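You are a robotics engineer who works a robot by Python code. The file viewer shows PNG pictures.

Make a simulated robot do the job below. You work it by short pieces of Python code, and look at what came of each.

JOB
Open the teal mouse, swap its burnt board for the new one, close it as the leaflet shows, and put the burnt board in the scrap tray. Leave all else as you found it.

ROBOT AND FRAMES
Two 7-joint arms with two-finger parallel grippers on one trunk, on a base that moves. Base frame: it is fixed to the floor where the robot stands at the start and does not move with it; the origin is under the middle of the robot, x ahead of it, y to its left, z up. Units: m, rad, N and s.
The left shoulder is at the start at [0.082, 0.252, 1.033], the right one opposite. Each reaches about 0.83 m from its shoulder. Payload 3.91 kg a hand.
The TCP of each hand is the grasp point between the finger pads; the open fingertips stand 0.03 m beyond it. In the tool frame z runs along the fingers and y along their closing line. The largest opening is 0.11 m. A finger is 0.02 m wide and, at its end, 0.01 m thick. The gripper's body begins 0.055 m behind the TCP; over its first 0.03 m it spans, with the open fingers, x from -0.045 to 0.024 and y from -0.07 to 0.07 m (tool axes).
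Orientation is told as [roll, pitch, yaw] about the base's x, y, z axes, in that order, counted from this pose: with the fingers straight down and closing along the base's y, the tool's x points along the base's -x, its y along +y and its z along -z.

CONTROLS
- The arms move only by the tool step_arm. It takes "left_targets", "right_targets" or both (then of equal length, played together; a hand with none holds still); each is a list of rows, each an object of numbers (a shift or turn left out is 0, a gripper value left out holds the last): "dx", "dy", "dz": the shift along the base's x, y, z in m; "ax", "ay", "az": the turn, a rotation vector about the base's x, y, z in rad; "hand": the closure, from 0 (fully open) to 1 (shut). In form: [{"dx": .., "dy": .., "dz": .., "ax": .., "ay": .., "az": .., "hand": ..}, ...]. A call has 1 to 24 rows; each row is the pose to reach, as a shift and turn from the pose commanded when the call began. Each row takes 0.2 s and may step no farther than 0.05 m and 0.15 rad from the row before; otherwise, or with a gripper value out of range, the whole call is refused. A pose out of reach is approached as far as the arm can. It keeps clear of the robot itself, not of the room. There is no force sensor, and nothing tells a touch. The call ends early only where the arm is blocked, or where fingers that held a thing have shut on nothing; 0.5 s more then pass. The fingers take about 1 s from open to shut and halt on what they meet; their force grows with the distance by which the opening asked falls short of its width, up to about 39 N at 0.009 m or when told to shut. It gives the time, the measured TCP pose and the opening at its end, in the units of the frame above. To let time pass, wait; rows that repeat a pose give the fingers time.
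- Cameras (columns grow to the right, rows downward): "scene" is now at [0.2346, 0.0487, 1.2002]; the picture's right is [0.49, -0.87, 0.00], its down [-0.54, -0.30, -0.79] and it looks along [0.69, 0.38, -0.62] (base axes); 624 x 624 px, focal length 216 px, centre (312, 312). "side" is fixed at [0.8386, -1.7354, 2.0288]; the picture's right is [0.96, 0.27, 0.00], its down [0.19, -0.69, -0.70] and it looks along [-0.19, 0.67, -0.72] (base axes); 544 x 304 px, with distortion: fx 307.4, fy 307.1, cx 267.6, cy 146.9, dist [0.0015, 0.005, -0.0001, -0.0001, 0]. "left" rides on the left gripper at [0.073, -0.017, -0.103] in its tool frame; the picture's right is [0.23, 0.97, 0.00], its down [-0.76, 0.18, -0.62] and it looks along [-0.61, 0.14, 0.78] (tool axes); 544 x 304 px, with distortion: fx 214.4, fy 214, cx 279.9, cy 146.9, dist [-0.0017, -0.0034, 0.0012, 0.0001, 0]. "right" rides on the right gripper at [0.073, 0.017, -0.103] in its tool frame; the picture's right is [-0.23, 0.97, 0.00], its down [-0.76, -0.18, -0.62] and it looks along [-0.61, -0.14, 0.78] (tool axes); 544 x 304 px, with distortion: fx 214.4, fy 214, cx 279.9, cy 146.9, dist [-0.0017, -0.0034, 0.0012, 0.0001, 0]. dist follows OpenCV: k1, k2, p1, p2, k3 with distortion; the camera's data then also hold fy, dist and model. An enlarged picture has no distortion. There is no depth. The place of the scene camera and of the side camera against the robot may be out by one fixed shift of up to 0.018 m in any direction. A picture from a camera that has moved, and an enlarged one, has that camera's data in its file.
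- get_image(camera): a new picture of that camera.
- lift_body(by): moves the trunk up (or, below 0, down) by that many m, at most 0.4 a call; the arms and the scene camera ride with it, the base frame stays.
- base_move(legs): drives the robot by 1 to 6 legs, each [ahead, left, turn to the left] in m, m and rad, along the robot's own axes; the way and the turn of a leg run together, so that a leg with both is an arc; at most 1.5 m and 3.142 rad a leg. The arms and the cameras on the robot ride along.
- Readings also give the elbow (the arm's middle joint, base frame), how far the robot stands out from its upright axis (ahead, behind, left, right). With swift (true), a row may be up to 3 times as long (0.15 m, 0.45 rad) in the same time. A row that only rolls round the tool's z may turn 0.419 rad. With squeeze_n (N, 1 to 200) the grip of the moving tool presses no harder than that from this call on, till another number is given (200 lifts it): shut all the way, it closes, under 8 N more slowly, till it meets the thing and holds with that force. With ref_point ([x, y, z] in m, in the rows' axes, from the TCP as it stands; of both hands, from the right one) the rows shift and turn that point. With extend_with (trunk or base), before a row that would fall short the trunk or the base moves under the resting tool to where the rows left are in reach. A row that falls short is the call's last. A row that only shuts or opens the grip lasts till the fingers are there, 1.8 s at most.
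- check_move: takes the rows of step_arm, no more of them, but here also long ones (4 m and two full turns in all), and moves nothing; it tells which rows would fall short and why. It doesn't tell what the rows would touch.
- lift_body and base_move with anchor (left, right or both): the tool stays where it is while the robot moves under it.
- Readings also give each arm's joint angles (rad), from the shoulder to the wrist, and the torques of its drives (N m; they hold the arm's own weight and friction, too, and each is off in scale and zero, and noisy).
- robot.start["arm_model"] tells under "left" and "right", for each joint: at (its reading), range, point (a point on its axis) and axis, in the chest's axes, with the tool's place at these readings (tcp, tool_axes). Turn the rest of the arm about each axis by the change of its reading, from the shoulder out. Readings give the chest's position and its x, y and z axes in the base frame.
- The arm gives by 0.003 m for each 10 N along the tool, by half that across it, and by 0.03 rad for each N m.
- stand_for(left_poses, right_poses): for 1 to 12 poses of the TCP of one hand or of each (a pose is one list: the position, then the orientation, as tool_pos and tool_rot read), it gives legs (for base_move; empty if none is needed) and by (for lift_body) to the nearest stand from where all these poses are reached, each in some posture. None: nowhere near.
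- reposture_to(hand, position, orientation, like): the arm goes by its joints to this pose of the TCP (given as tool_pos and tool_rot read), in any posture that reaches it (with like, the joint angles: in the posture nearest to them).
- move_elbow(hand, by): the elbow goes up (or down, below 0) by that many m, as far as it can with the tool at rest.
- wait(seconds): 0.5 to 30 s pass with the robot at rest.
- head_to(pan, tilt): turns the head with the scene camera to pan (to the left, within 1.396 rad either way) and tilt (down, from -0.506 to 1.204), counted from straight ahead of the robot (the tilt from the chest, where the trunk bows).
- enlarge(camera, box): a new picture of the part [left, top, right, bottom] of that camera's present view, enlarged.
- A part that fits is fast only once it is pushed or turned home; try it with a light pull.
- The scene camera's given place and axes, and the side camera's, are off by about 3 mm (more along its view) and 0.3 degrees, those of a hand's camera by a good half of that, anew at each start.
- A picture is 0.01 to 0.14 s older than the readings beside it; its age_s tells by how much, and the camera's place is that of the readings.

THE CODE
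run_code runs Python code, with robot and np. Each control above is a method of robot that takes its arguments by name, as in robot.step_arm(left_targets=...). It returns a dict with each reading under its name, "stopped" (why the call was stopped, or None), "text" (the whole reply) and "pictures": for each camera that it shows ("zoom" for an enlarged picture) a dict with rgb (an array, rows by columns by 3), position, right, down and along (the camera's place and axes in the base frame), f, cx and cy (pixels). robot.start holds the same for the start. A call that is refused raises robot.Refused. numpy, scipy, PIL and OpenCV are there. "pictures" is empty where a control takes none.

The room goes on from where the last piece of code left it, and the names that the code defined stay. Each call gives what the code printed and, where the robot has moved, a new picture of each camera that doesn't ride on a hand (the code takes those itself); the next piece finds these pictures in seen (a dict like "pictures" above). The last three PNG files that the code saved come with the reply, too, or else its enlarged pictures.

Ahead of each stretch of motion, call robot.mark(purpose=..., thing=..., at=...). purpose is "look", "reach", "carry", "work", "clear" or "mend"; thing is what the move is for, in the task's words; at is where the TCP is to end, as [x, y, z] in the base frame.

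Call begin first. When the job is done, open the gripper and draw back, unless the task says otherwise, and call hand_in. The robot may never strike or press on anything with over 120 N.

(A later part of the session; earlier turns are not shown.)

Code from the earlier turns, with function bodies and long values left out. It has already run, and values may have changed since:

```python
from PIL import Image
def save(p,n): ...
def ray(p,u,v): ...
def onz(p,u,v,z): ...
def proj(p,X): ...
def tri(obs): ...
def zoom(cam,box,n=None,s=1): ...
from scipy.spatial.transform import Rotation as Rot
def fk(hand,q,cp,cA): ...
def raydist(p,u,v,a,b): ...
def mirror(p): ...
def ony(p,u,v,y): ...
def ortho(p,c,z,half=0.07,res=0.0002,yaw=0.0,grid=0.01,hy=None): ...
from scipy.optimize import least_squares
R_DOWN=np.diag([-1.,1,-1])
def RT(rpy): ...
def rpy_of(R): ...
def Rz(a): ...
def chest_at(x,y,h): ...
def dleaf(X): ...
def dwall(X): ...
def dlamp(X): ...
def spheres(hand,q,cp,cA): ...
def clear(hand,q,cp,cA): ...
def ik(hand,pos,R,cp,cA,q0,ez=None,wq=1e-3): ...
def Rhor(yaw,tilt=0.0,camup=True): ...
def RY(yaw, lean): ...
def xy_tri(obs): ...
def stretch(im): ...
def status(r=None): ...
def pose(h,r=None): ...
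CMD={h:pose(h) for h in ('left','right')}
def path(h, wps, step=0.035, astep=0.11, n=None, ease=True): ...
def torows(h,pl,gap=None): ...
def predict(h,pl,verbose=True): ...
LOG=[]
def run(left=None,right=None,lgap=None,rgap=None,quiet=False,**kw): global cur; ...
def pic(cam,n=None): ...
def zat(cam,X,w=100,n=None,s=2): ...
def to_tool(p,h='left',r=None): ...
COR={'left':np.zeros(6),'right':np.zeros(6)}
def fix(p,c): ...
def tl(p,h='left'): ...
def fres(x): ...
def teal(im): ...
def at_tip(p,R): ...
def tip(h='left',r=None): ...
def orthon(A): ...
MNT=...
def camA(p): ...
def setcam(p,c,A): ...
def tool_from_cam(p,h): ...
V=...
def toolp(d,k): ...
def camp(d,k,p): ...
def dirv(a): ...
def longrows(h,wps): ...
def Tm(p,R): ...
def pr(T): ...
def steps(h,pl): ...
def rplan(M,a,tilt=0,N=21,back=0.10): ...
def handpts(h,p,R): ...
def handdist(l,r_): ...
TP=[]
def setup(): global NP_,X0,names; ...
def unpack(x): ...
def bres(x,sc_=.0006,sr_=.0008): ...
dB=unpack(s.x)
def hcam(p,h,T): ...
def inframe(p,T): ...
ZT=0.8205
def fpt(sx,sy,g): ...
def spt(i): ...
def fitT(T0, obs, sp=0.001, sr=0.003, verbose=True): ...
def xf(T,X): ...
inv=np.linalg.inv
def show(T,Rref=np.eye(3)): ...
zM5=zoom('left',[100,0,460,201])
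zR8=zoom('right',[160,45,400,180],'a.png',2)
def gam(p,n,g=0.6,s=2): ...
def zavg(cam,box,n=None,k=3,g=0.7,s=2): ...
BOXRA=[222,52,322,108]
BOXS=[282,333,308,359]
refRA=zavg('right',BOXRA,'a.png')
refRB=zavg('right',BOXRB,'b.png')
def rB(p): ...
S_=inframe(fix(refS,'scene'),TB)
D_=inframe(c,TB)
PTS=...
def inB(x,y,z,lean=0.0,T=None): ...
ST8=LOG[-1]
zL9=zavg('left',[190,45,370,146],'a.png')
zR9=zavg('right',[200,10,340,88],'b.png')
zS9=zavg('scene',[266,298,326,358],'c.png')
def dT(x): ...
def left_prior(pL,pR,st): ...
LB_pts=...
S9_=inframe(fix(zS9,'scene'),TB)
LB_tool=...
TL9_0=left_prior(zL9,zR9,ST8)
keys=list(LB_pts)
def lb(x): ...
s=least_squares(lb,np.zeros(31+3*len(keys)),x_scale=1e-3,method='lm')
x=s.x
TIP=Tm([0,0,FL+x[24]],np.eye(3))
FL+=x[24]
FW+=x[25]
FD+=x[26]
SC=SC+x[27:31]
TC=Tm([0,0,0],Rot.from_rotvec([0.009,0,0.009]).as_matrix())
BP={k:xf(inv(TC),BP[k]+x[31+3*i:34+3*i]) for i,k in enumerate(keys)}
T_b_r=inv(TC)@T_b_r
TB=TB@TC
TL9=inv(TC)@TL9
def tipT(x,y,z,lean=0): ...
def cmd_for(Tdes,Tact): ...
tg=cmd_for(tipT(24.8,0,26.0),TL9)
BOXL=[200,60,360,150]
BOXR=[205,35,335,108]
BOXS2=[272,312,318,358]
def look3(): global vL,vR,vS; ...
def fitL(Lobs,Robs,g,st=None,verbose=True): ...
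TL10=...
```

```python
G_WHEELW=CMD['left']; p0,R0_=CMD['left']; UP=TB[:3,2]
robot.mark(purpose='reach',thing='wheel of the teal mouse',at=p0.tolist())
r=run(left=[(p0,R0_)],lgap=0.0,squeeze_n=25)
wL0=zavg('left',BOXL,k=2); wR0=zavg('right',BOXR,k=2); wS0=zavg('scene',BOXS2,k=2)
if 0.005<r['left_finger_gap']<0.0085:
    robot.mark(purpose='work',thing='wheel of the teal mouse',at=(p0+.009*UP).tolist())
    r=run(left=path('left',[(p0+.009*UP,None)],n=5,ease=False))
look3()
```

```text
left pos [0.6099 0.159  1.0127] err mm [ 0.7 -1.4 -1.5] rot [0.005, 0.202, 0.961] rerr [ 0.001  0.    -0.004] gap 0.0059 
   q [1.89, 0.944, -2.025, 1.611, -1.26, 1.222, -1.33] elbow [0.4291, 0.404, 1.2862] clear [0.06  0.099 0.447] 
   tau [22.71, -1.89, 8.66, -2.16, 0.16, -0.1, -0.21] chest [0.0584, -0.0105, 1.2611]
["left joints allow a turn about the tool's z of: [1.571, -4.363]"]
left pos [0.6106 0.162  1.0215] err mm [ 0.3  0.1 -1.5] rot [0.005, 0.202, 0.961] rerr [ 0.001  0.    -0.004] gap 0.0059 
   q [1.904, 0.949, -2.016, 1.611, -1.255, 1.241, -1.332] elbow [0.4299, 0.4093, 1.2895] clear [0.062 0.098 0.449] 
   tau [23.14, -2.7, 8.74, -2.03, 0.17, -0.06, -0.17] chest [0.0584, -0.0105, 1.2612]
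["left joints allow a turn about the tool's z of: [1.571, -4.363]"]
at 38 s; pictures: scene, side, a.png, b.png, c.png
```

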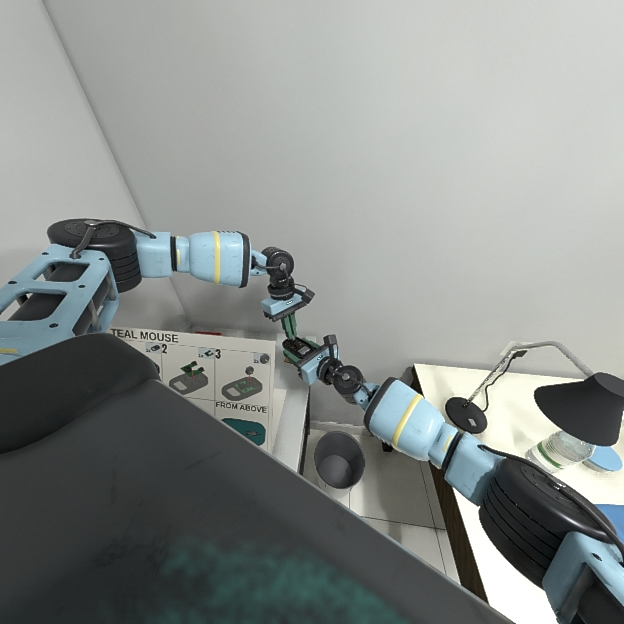

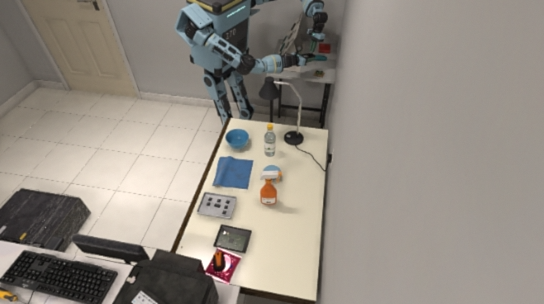

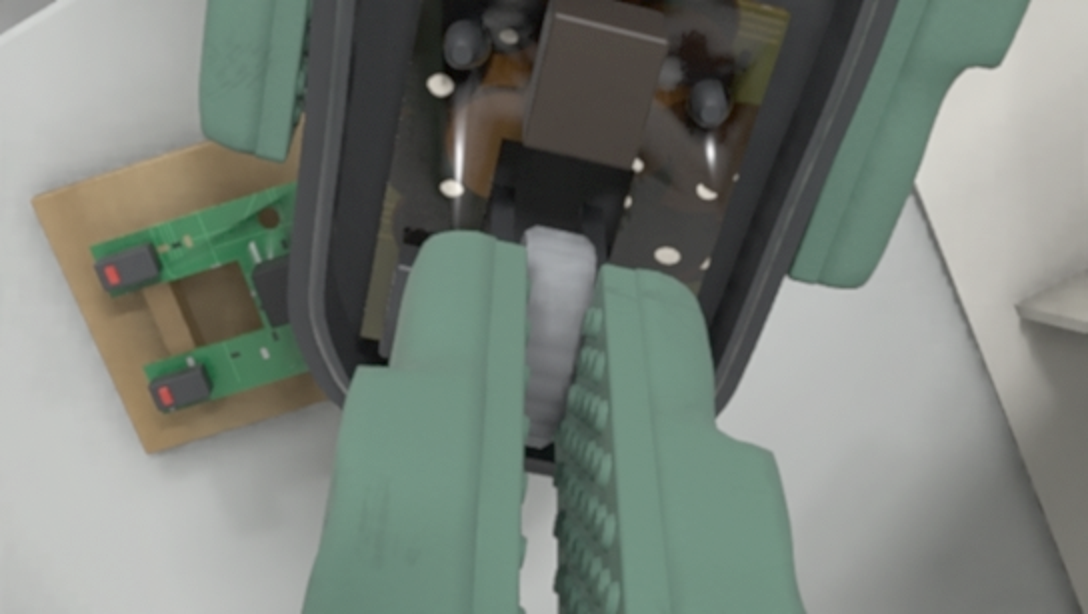

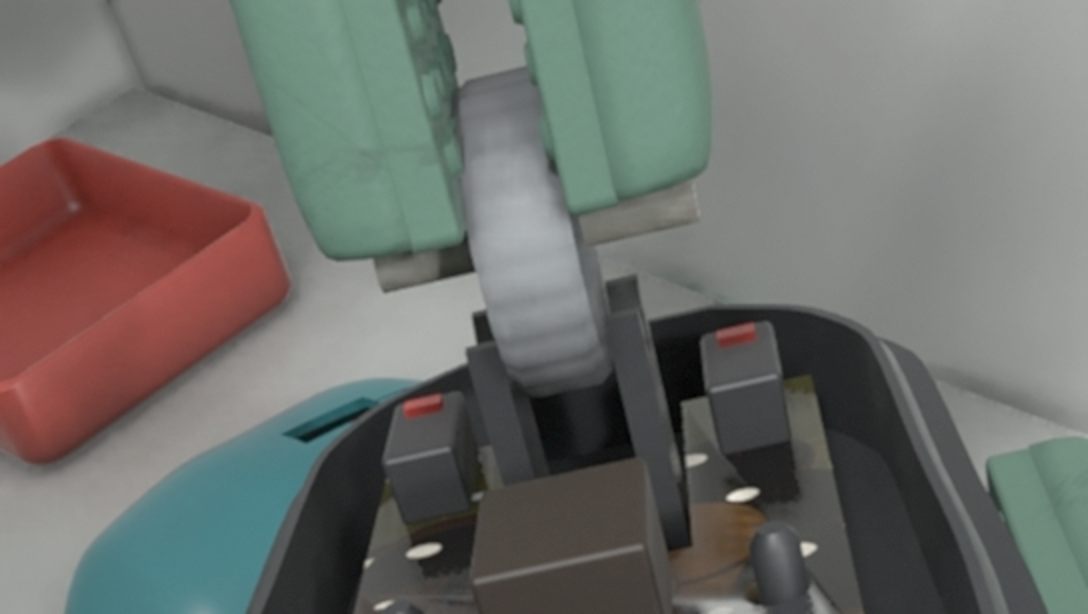

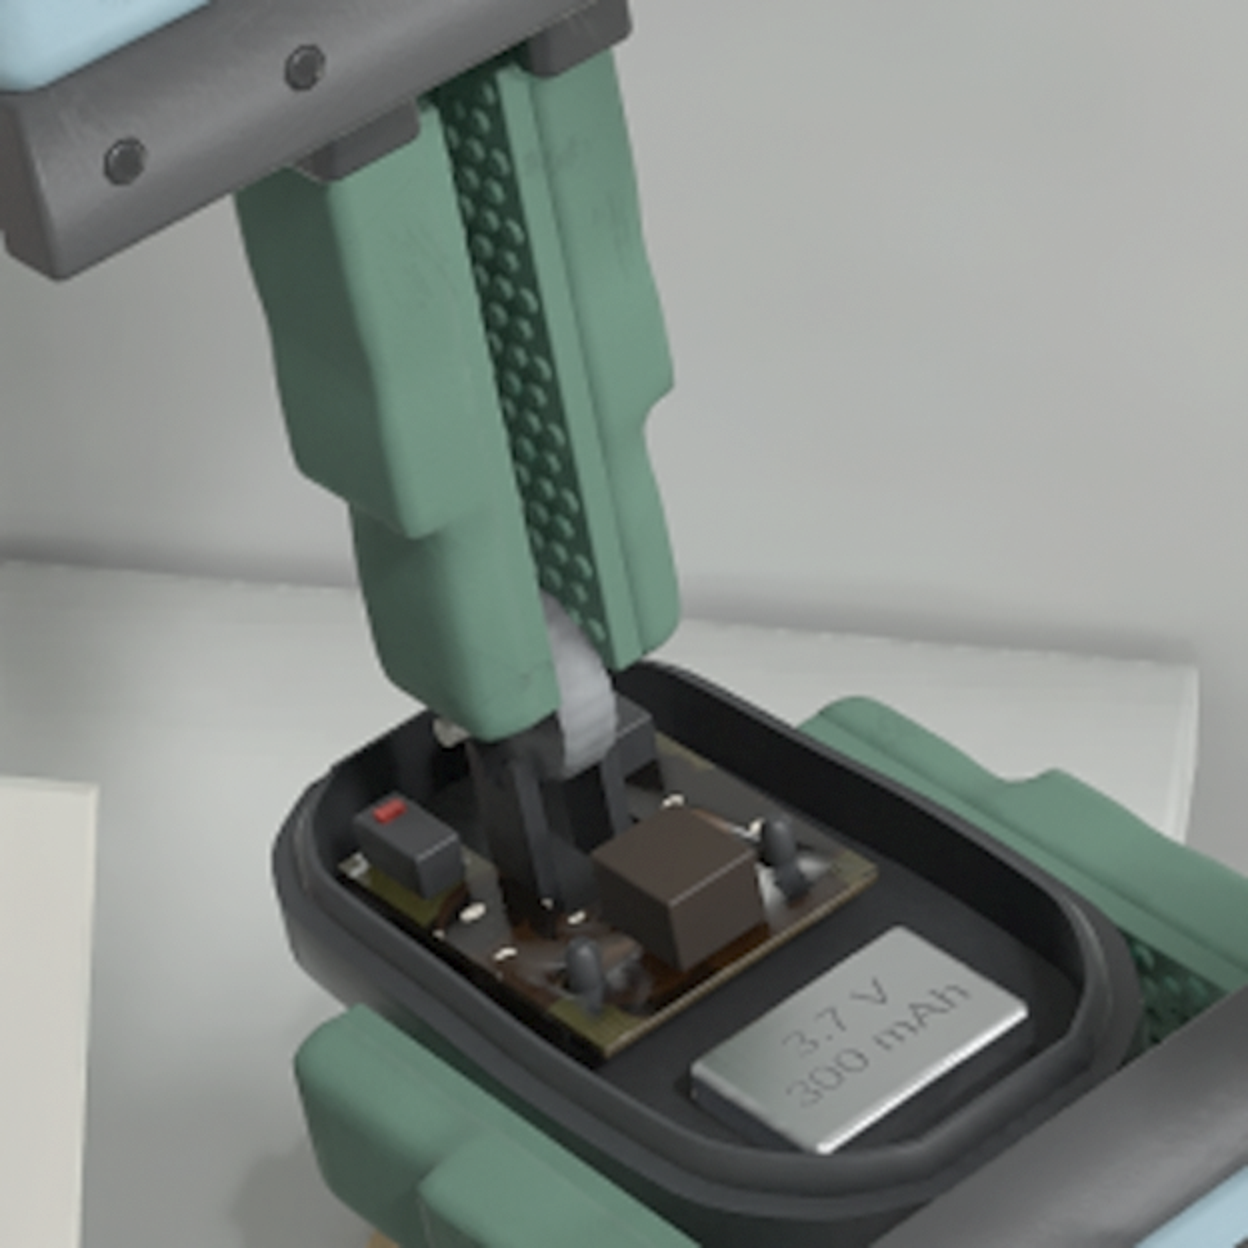

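```python
ax0=np.array([.02475,0,.0211]); ax1=ax0+[0,.01,0]
RWH=abs(raydist(rB(refRA),505/2,71/2,ax0*1,ax1)[0])
o,d=ray(rB(refRA),505/2,71/2); n_=np.cross(d,[0,1,0]); RWH=abs((o-ax0)@n_/np.linalg.norm(n_)); print('R',RWH, 'shell place',tool_from_cam(zM5,'left')[0])
p0,R0_=G_WHEELW
RWt=RY(0.12,0.1); T_l_w=xf(inv(TL10),ax0); print(T_l_w)
WP=np.array([.655,.292,ZT+RWH]); pw=WP-RWt@T_l_w+[0,0,0.0003]
pl=path('left',[(p0+.028*UP,R0_),([.645,.245,1.03],RY(.5,.15)),(pw+[0,-.003,.08],RWt),(pw+[0,0,.02],RWt)],step=0.03)
pl+=[(pw+[0,0,.008],RWt),(pw+[0,0,.002],RWt),(pw,RWt)]
predict('left',pl); print(steps('left',pl),min(handdist(a,CMD['right']) for a in pl))
robot.mark(purpose='carry',thing='wheel of the teal mouse',at=pw.tolist())
r=run(left=pl)
wL1=zavg('left',BOXL,'a.png',k=2); print(tool_from_cam(wL1,'left')[0],pw)
zs14=zavg('side',[310,60,328,70],'b.png',k=2,g=1)
zS10=zavg('scene',BOXS,'c.png'); zR10=zavg('right',BOXRA)
```

```text
R 0.011121928843931476 shell place [0.6451 0.3828 0.8552]
[-0.0014  0.0001  0.0337]
left rows 15 min clear [0.037 0.052 0.455] err 0.0 q end [ 1.56  0.91 -2.05  1.16 -1.33  1.09 -2.54] elbow [0.433 0.398 1.215]
(np.float64(0.0299365726419007), 0.10276304654600918) 0.03660073560463824
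left pos [0.657  0.2929 0.8642] err mm [-0.   0.8 -1.4] rot [0.001, 0.096, 0.121] rerr [ 0.001 -0.004  0.001] gap 0.0059 
   q [1.559, 0.913, -2.044, 1.164, -1.34, 1.082, -2.536] elbow [0.4329, 0.4012, 1.2165] clear [0.036 0.053 0.594] 
   tau [23.3, 1.85, 6.62, -2.35, -0.01, -0.04, -0.2] chest [0.058, -0.0104, 1.2614]
["left joints allow a turn about the tool's z of: [0.349, -5.585]"]
[0.6585 0.2925 0.8644] [0.657  0.2921 0.8656]
at 42 s; pictures: scene, side, a.png, b.png, c.png
```

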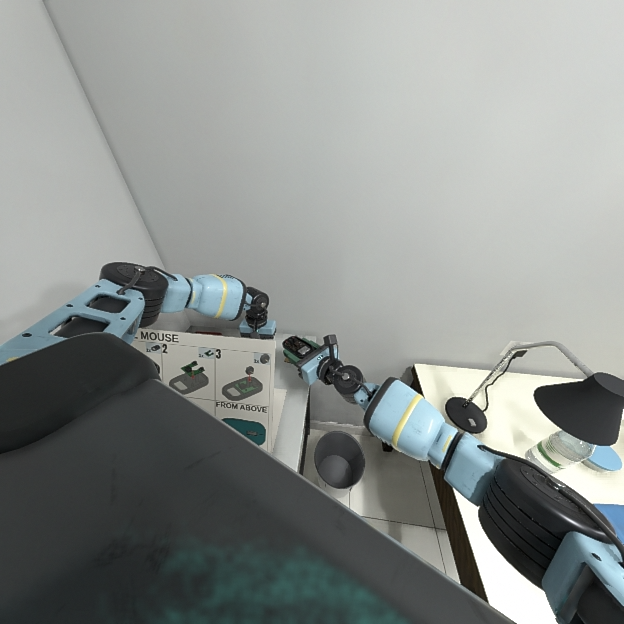

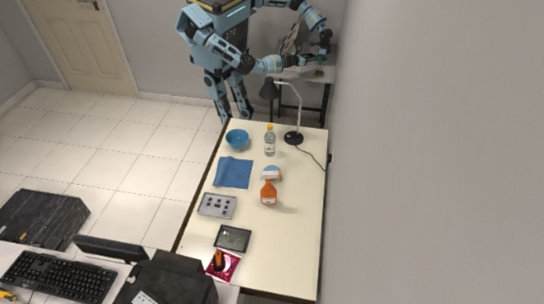

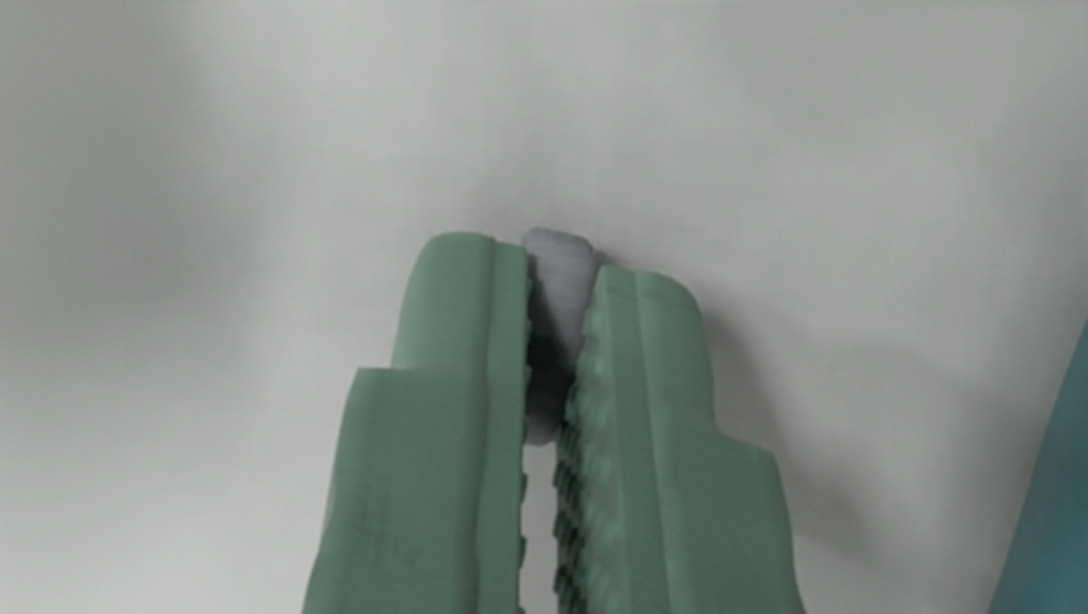

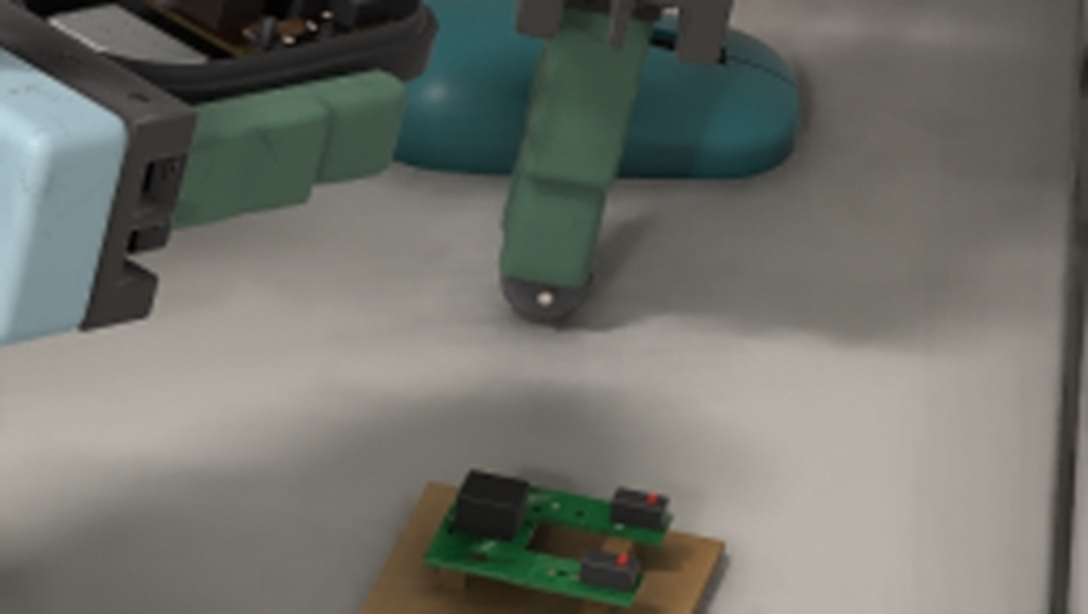

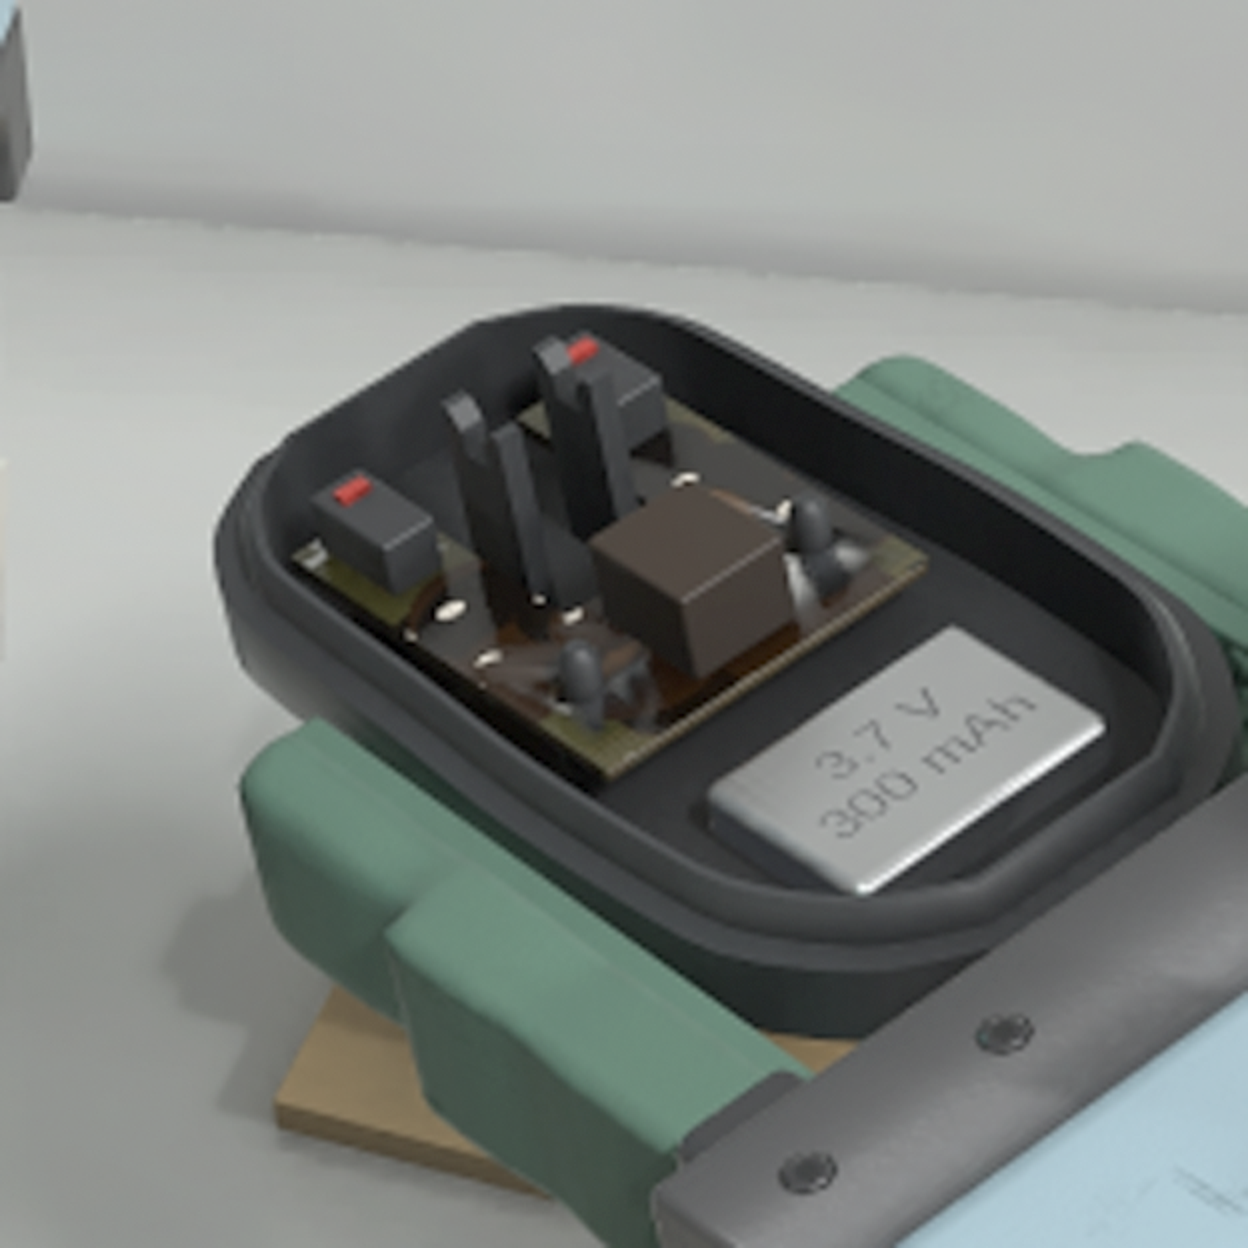

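```python
z=zavg('side',[310,60,328,70],k=6)
im=z['rgb'][125:185,235:335]; Image.fromarray(stretch(im)).resize((1000,600),Image.BICUBIC).save('a.png')
c=fix(z,'side'); 
print('stand',proj(c,[dB['stand nl'],dB['stand fl']])*2,'obs (429,483),(726,541)')
t,R=tool_from_cam(wL1,'left'); W_=t+R@T_l_w
print('axle end',proj(c,[W_+R@[0,-.0122,0],W_+R@[0,-.003,0]-[0,0,RWH]])*2,W_-[0,0,RWH])
```

```text
stand [[429.0277 480.1862]
 [723.3087 539.5318]] obs (429,483),(726,541)
axle end [[548.5747 296.5044]
 [544.3742 317.5539]] [0.6566 0.2923 0.8196]
at 42 s; pictures: a.png
```

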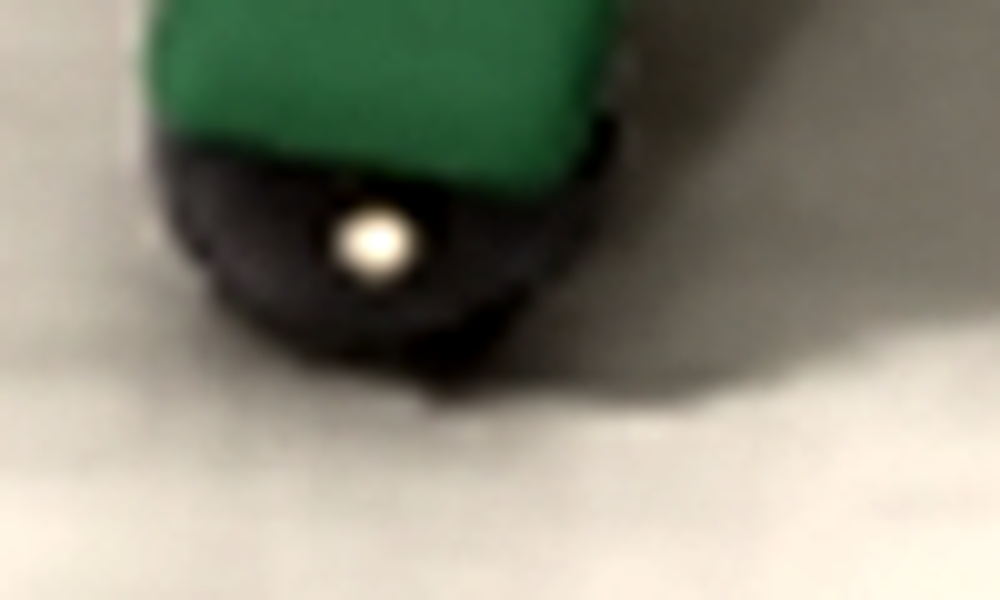

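```python
G_WHEEL=CMD['left']; p0,R0_=G_WHEEL
robot.mark(purpose='clear',thing='wheel of the teal mouse',at=p0.tolist())
r=run(left=[(p0,R0_)],lgap=0.019)
wL2=zavg('left',BOXL,'a.png',k=2); zs15=zavg('side',[310,60,328,70],'b.png',k=2,g=1)
```

```text
left pos [0.6571 0.293  0.8642] err mm [ 0.1  0.9 -1.4] rot [0.001, 0.096, 0.121] rerr [ 0.001 -0.004  0.001] gap 0.019 
   q [1.559, 0.913, -2.044, 1.164, -1.34, 1.082, -2.536] elbow [0.4329, 0.4012, 1.2165] clear [0.036 0.053 0.594] 
   tau [23.09, 1.29, 6.63, -2.51, 0.06, 0.03, -0.19] chest [0.058, -0.0104, 1.2614]
["left joints allow a turn about the tool's z of: [0.349, -5.585]"]
at 42 s; pictures: scene, side, a.png, b.png
```

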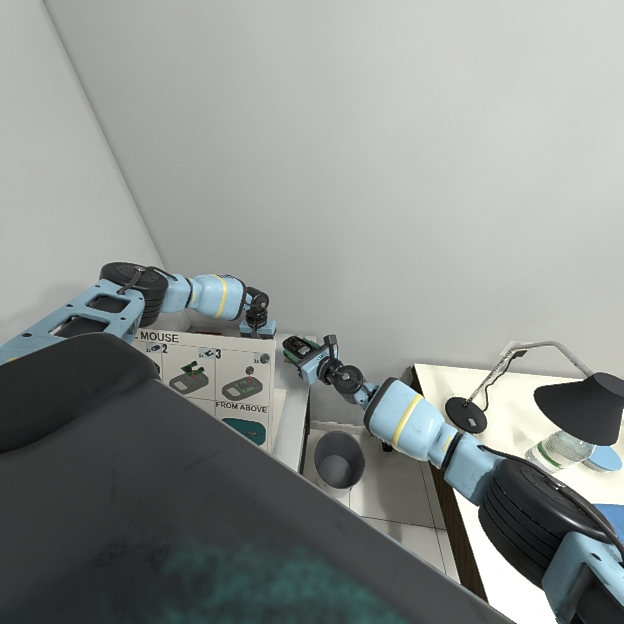

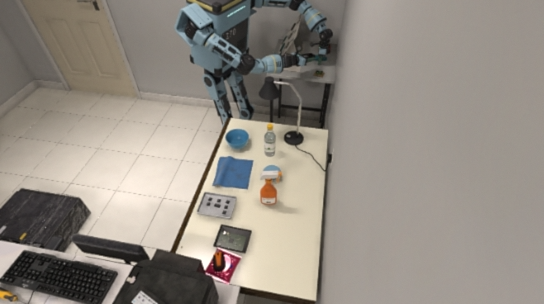

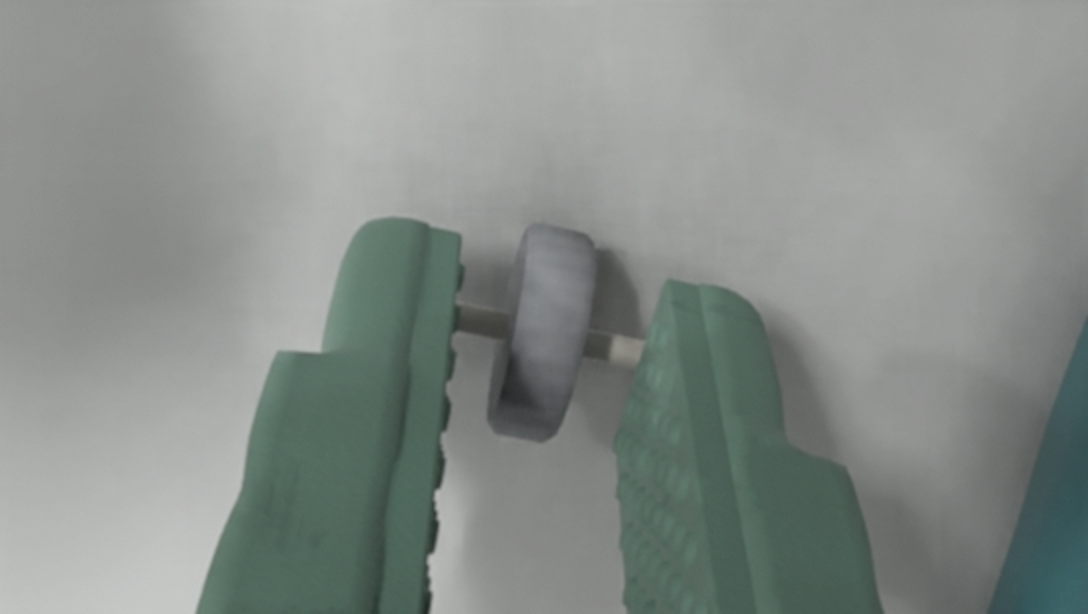

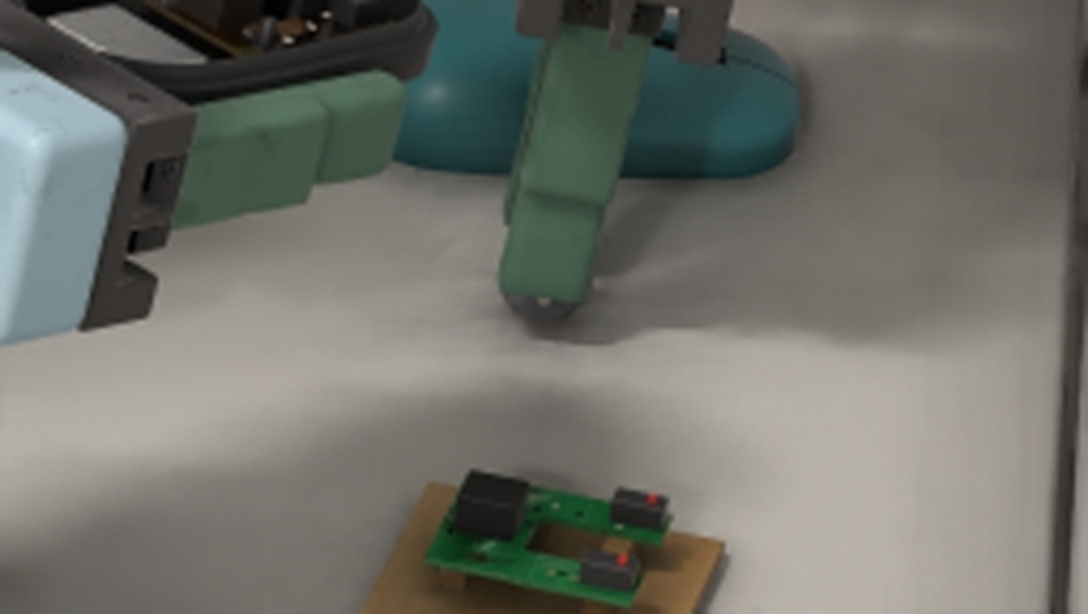

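```python
p0,R0_=G_WHEEL
tg=inB(2.0,0.5,19.5)
pl=path('left',[(p0+[0,0,.04],R0_),([.64,.27,.99],RY(.45,.16)),inB(8,14,58),inB(2,.5,34),tg],step=0.03)
predict('left',pl); print(steps('left',pl),min(handdist(a,CMD['right']) for a in pl[:-3]))
robot.mark(purpose='reach',thing='burnt board',at=tg[0].tolist())
r=run(left=pl); look3()
```

```text
left rows 12 min clear [0.043 0.052 0.431] err 0.0 q end [ 1.88  0.93 -2.01  1.66 -1.28  1.21 -1.27] elbow [0.432 0.402 1.286]
(np.float64(0.03168431335462487), 0.10314746734946854) 0.045768435529942794
left pos [0.5973 0.1437 1.012 ] err mm [0.1 0.8 0.1] rot [0.003, 0.2, 0.956] rerr [ 0.002 -0.002  0.001] gap 0.019 
   q [1.871, 0.929, -2.002, 1.655, -1.286, 1.211, -1.269] elbow [0.4312, 0.4009, 1.285] clear [0.048 0.111 0.432] 
   tau [22.53, -1.51, 8.75, -1.83, 0.16, -0.17, -0.25] chest [0.0593, -0.0085, 1.2615]
["left joints allow a turn about the tool's z of: [1.745, -4.363]"]
at 45 s; pictures: scene, side, a.png, b.png, c.png
```

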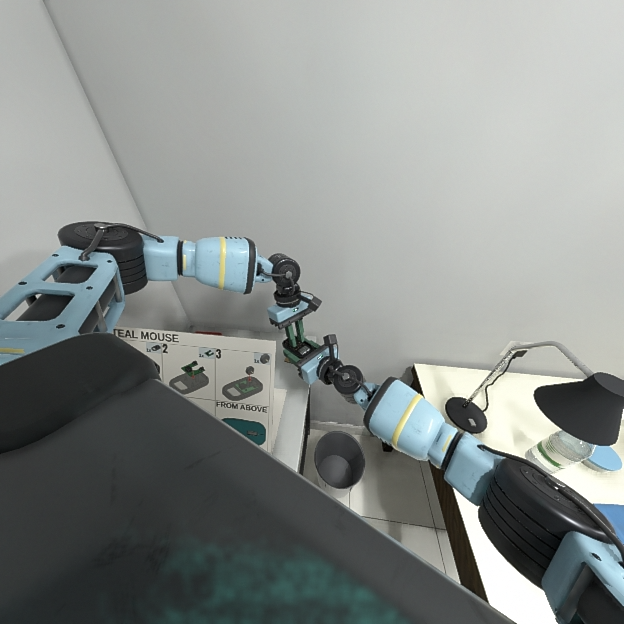

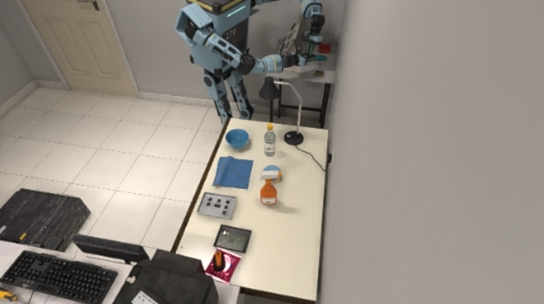

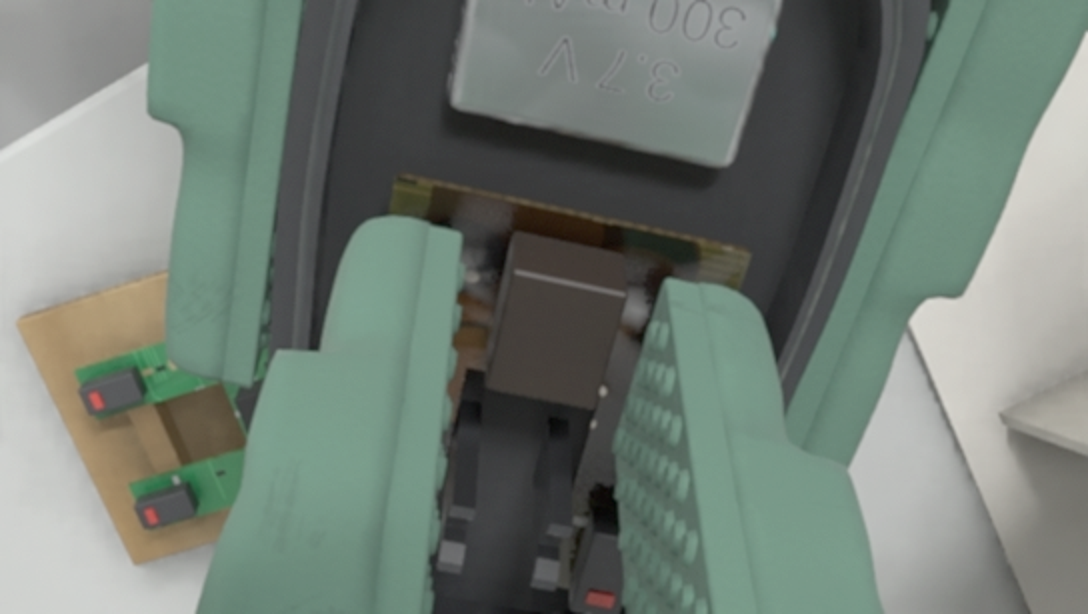

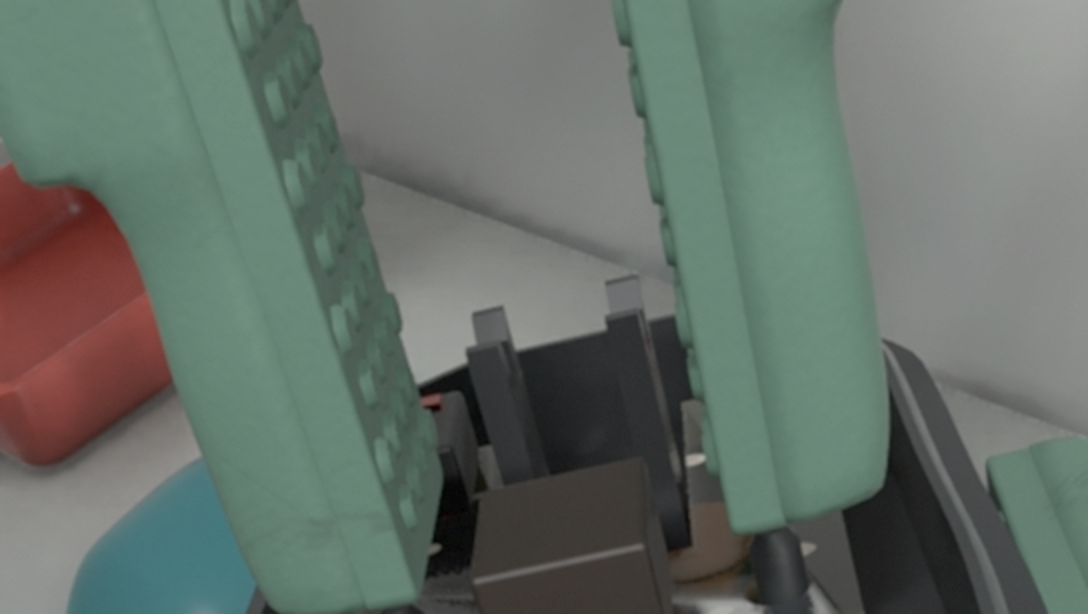

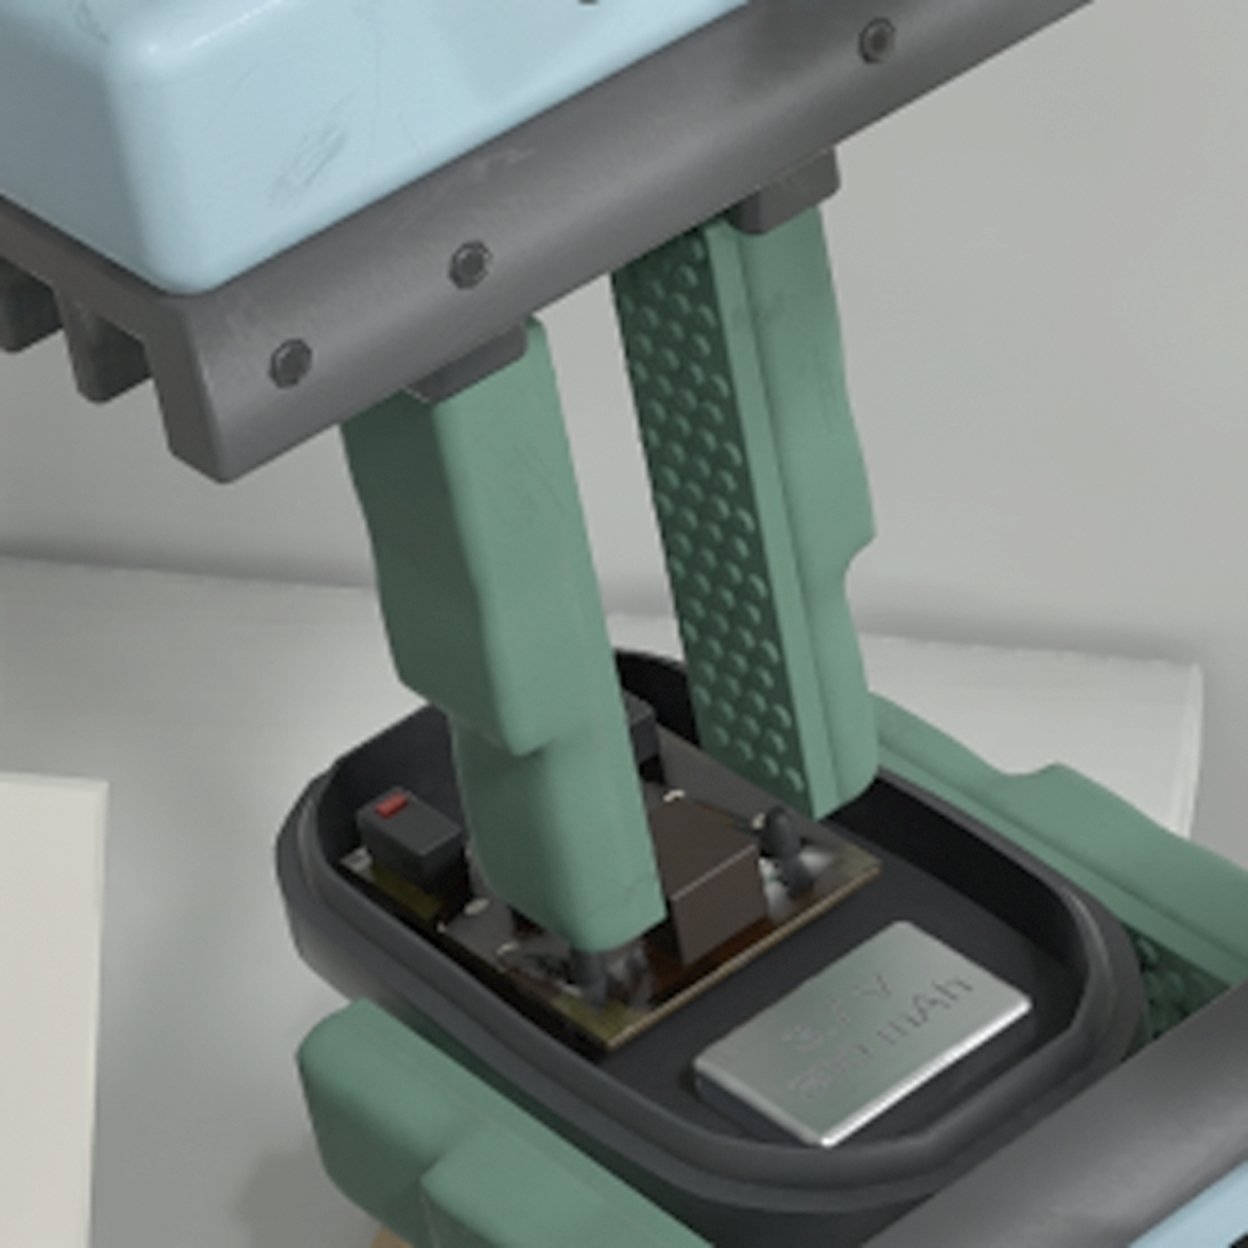

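```python
TL11=fitL([('cube rl',627,296),('cube rr',506,269),('board rl',750,251),('board rr',395,174),('cube fl',597,409),('cube fr',483,387),('red L',600,598),('rf R',253,386)],[(1,1,421,600),(1,-1,733,533)],.019)
pL=hcam(vL,'left',TL11)
# more base features for later: battery front corners, fork tops
BP['bat fl']=tri([(pL,729/2,164/2),(rB(refRB),288/2,542/2)])[0]; BP['bat fr']=tri([(pL,452/2,107/2),(rB(refRB),868/2,432/2)])[0]
pR=rB(vR)
BP['fork Lf']=tri([(pL,544/2,587/2),(pR,488/2,309/2)])[0]; BP['fork Rf']=tri([(pL,450/2,570/2),(pR,621/2,278/2)])[0]
BP['fork Lr']=tri([(pL,556/2,526/2),(pR,484/2,346/2)])[0]; BP['fork Rr']=tri([(pL,461/2,507/2),(pR,623/2,313/2)])[0]
for k in ('bat fl','bat fr','fork Lf','fork Rf','fork Lr','fork Rr'): print(k,BP[k]*1000)
tg=cmd_for(tipT(2.8,0.45,14.1),TL11)
robot.mark(purpose='reach',thing='burnt board',at=tg[0].tolist())
r=run(left=path('left',[tg],n=2))
BOXR=[205,62,345,140]; look3()
```

```text
res [-3.1 -0.1  1.3  0.5 -0.4 -0.9  4.5  1.9  1.8  0.2  0.2  1.3 -1.9 -1.7
  1.9 -0.7 -0.5  0.8 -2.6 -1.1 -0.5  0.4  1.8  0.5 -0.   0.9] sd mm/mrad [0.12 0.07 0.09 1.81 1.87 1.59]
tip pos mm [ 2.82 -0.88 18.5 ] rot mrad [-2.9  0.1 -4.1]
bat fl [-15.6422  14.4713   7.5631]
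bat fr [-14.7813 -14.4118   6.9674]
fork Lf [29.5443  5.4484 23.905 ]
fork Rf [29.5553 -5.2109 23.9494]
fork Lr [21.0188  5.0281 24.0453]
fork Rr [20.7682 -5.5245 24.2537]
left pos [0.5974 0.1427 1.0077] err mm [ 1.8 -0.2  0.1] rot [0.002, 0.201, 0.954] rerr [-0.001 -0.005 -0.004] gap 0.019 
   q [1.862, 0.932, -2.004, 1.658, -1.293, 1.201, -1.269] elbow [0.433, 0.4034, 1.2814] clear [0.048 0.112 0.433] 
   tau [22.47, -1.23, 8.6, -1.81, 0.14, -0.13, -0.2] chest [0.0596, -0.0089, 1.2614]
["left joints allow a turn about the tool's z of: [1.745, -4.363]"]
at 46 s; pictures: scene, side, a.png, b.png, c.png
```

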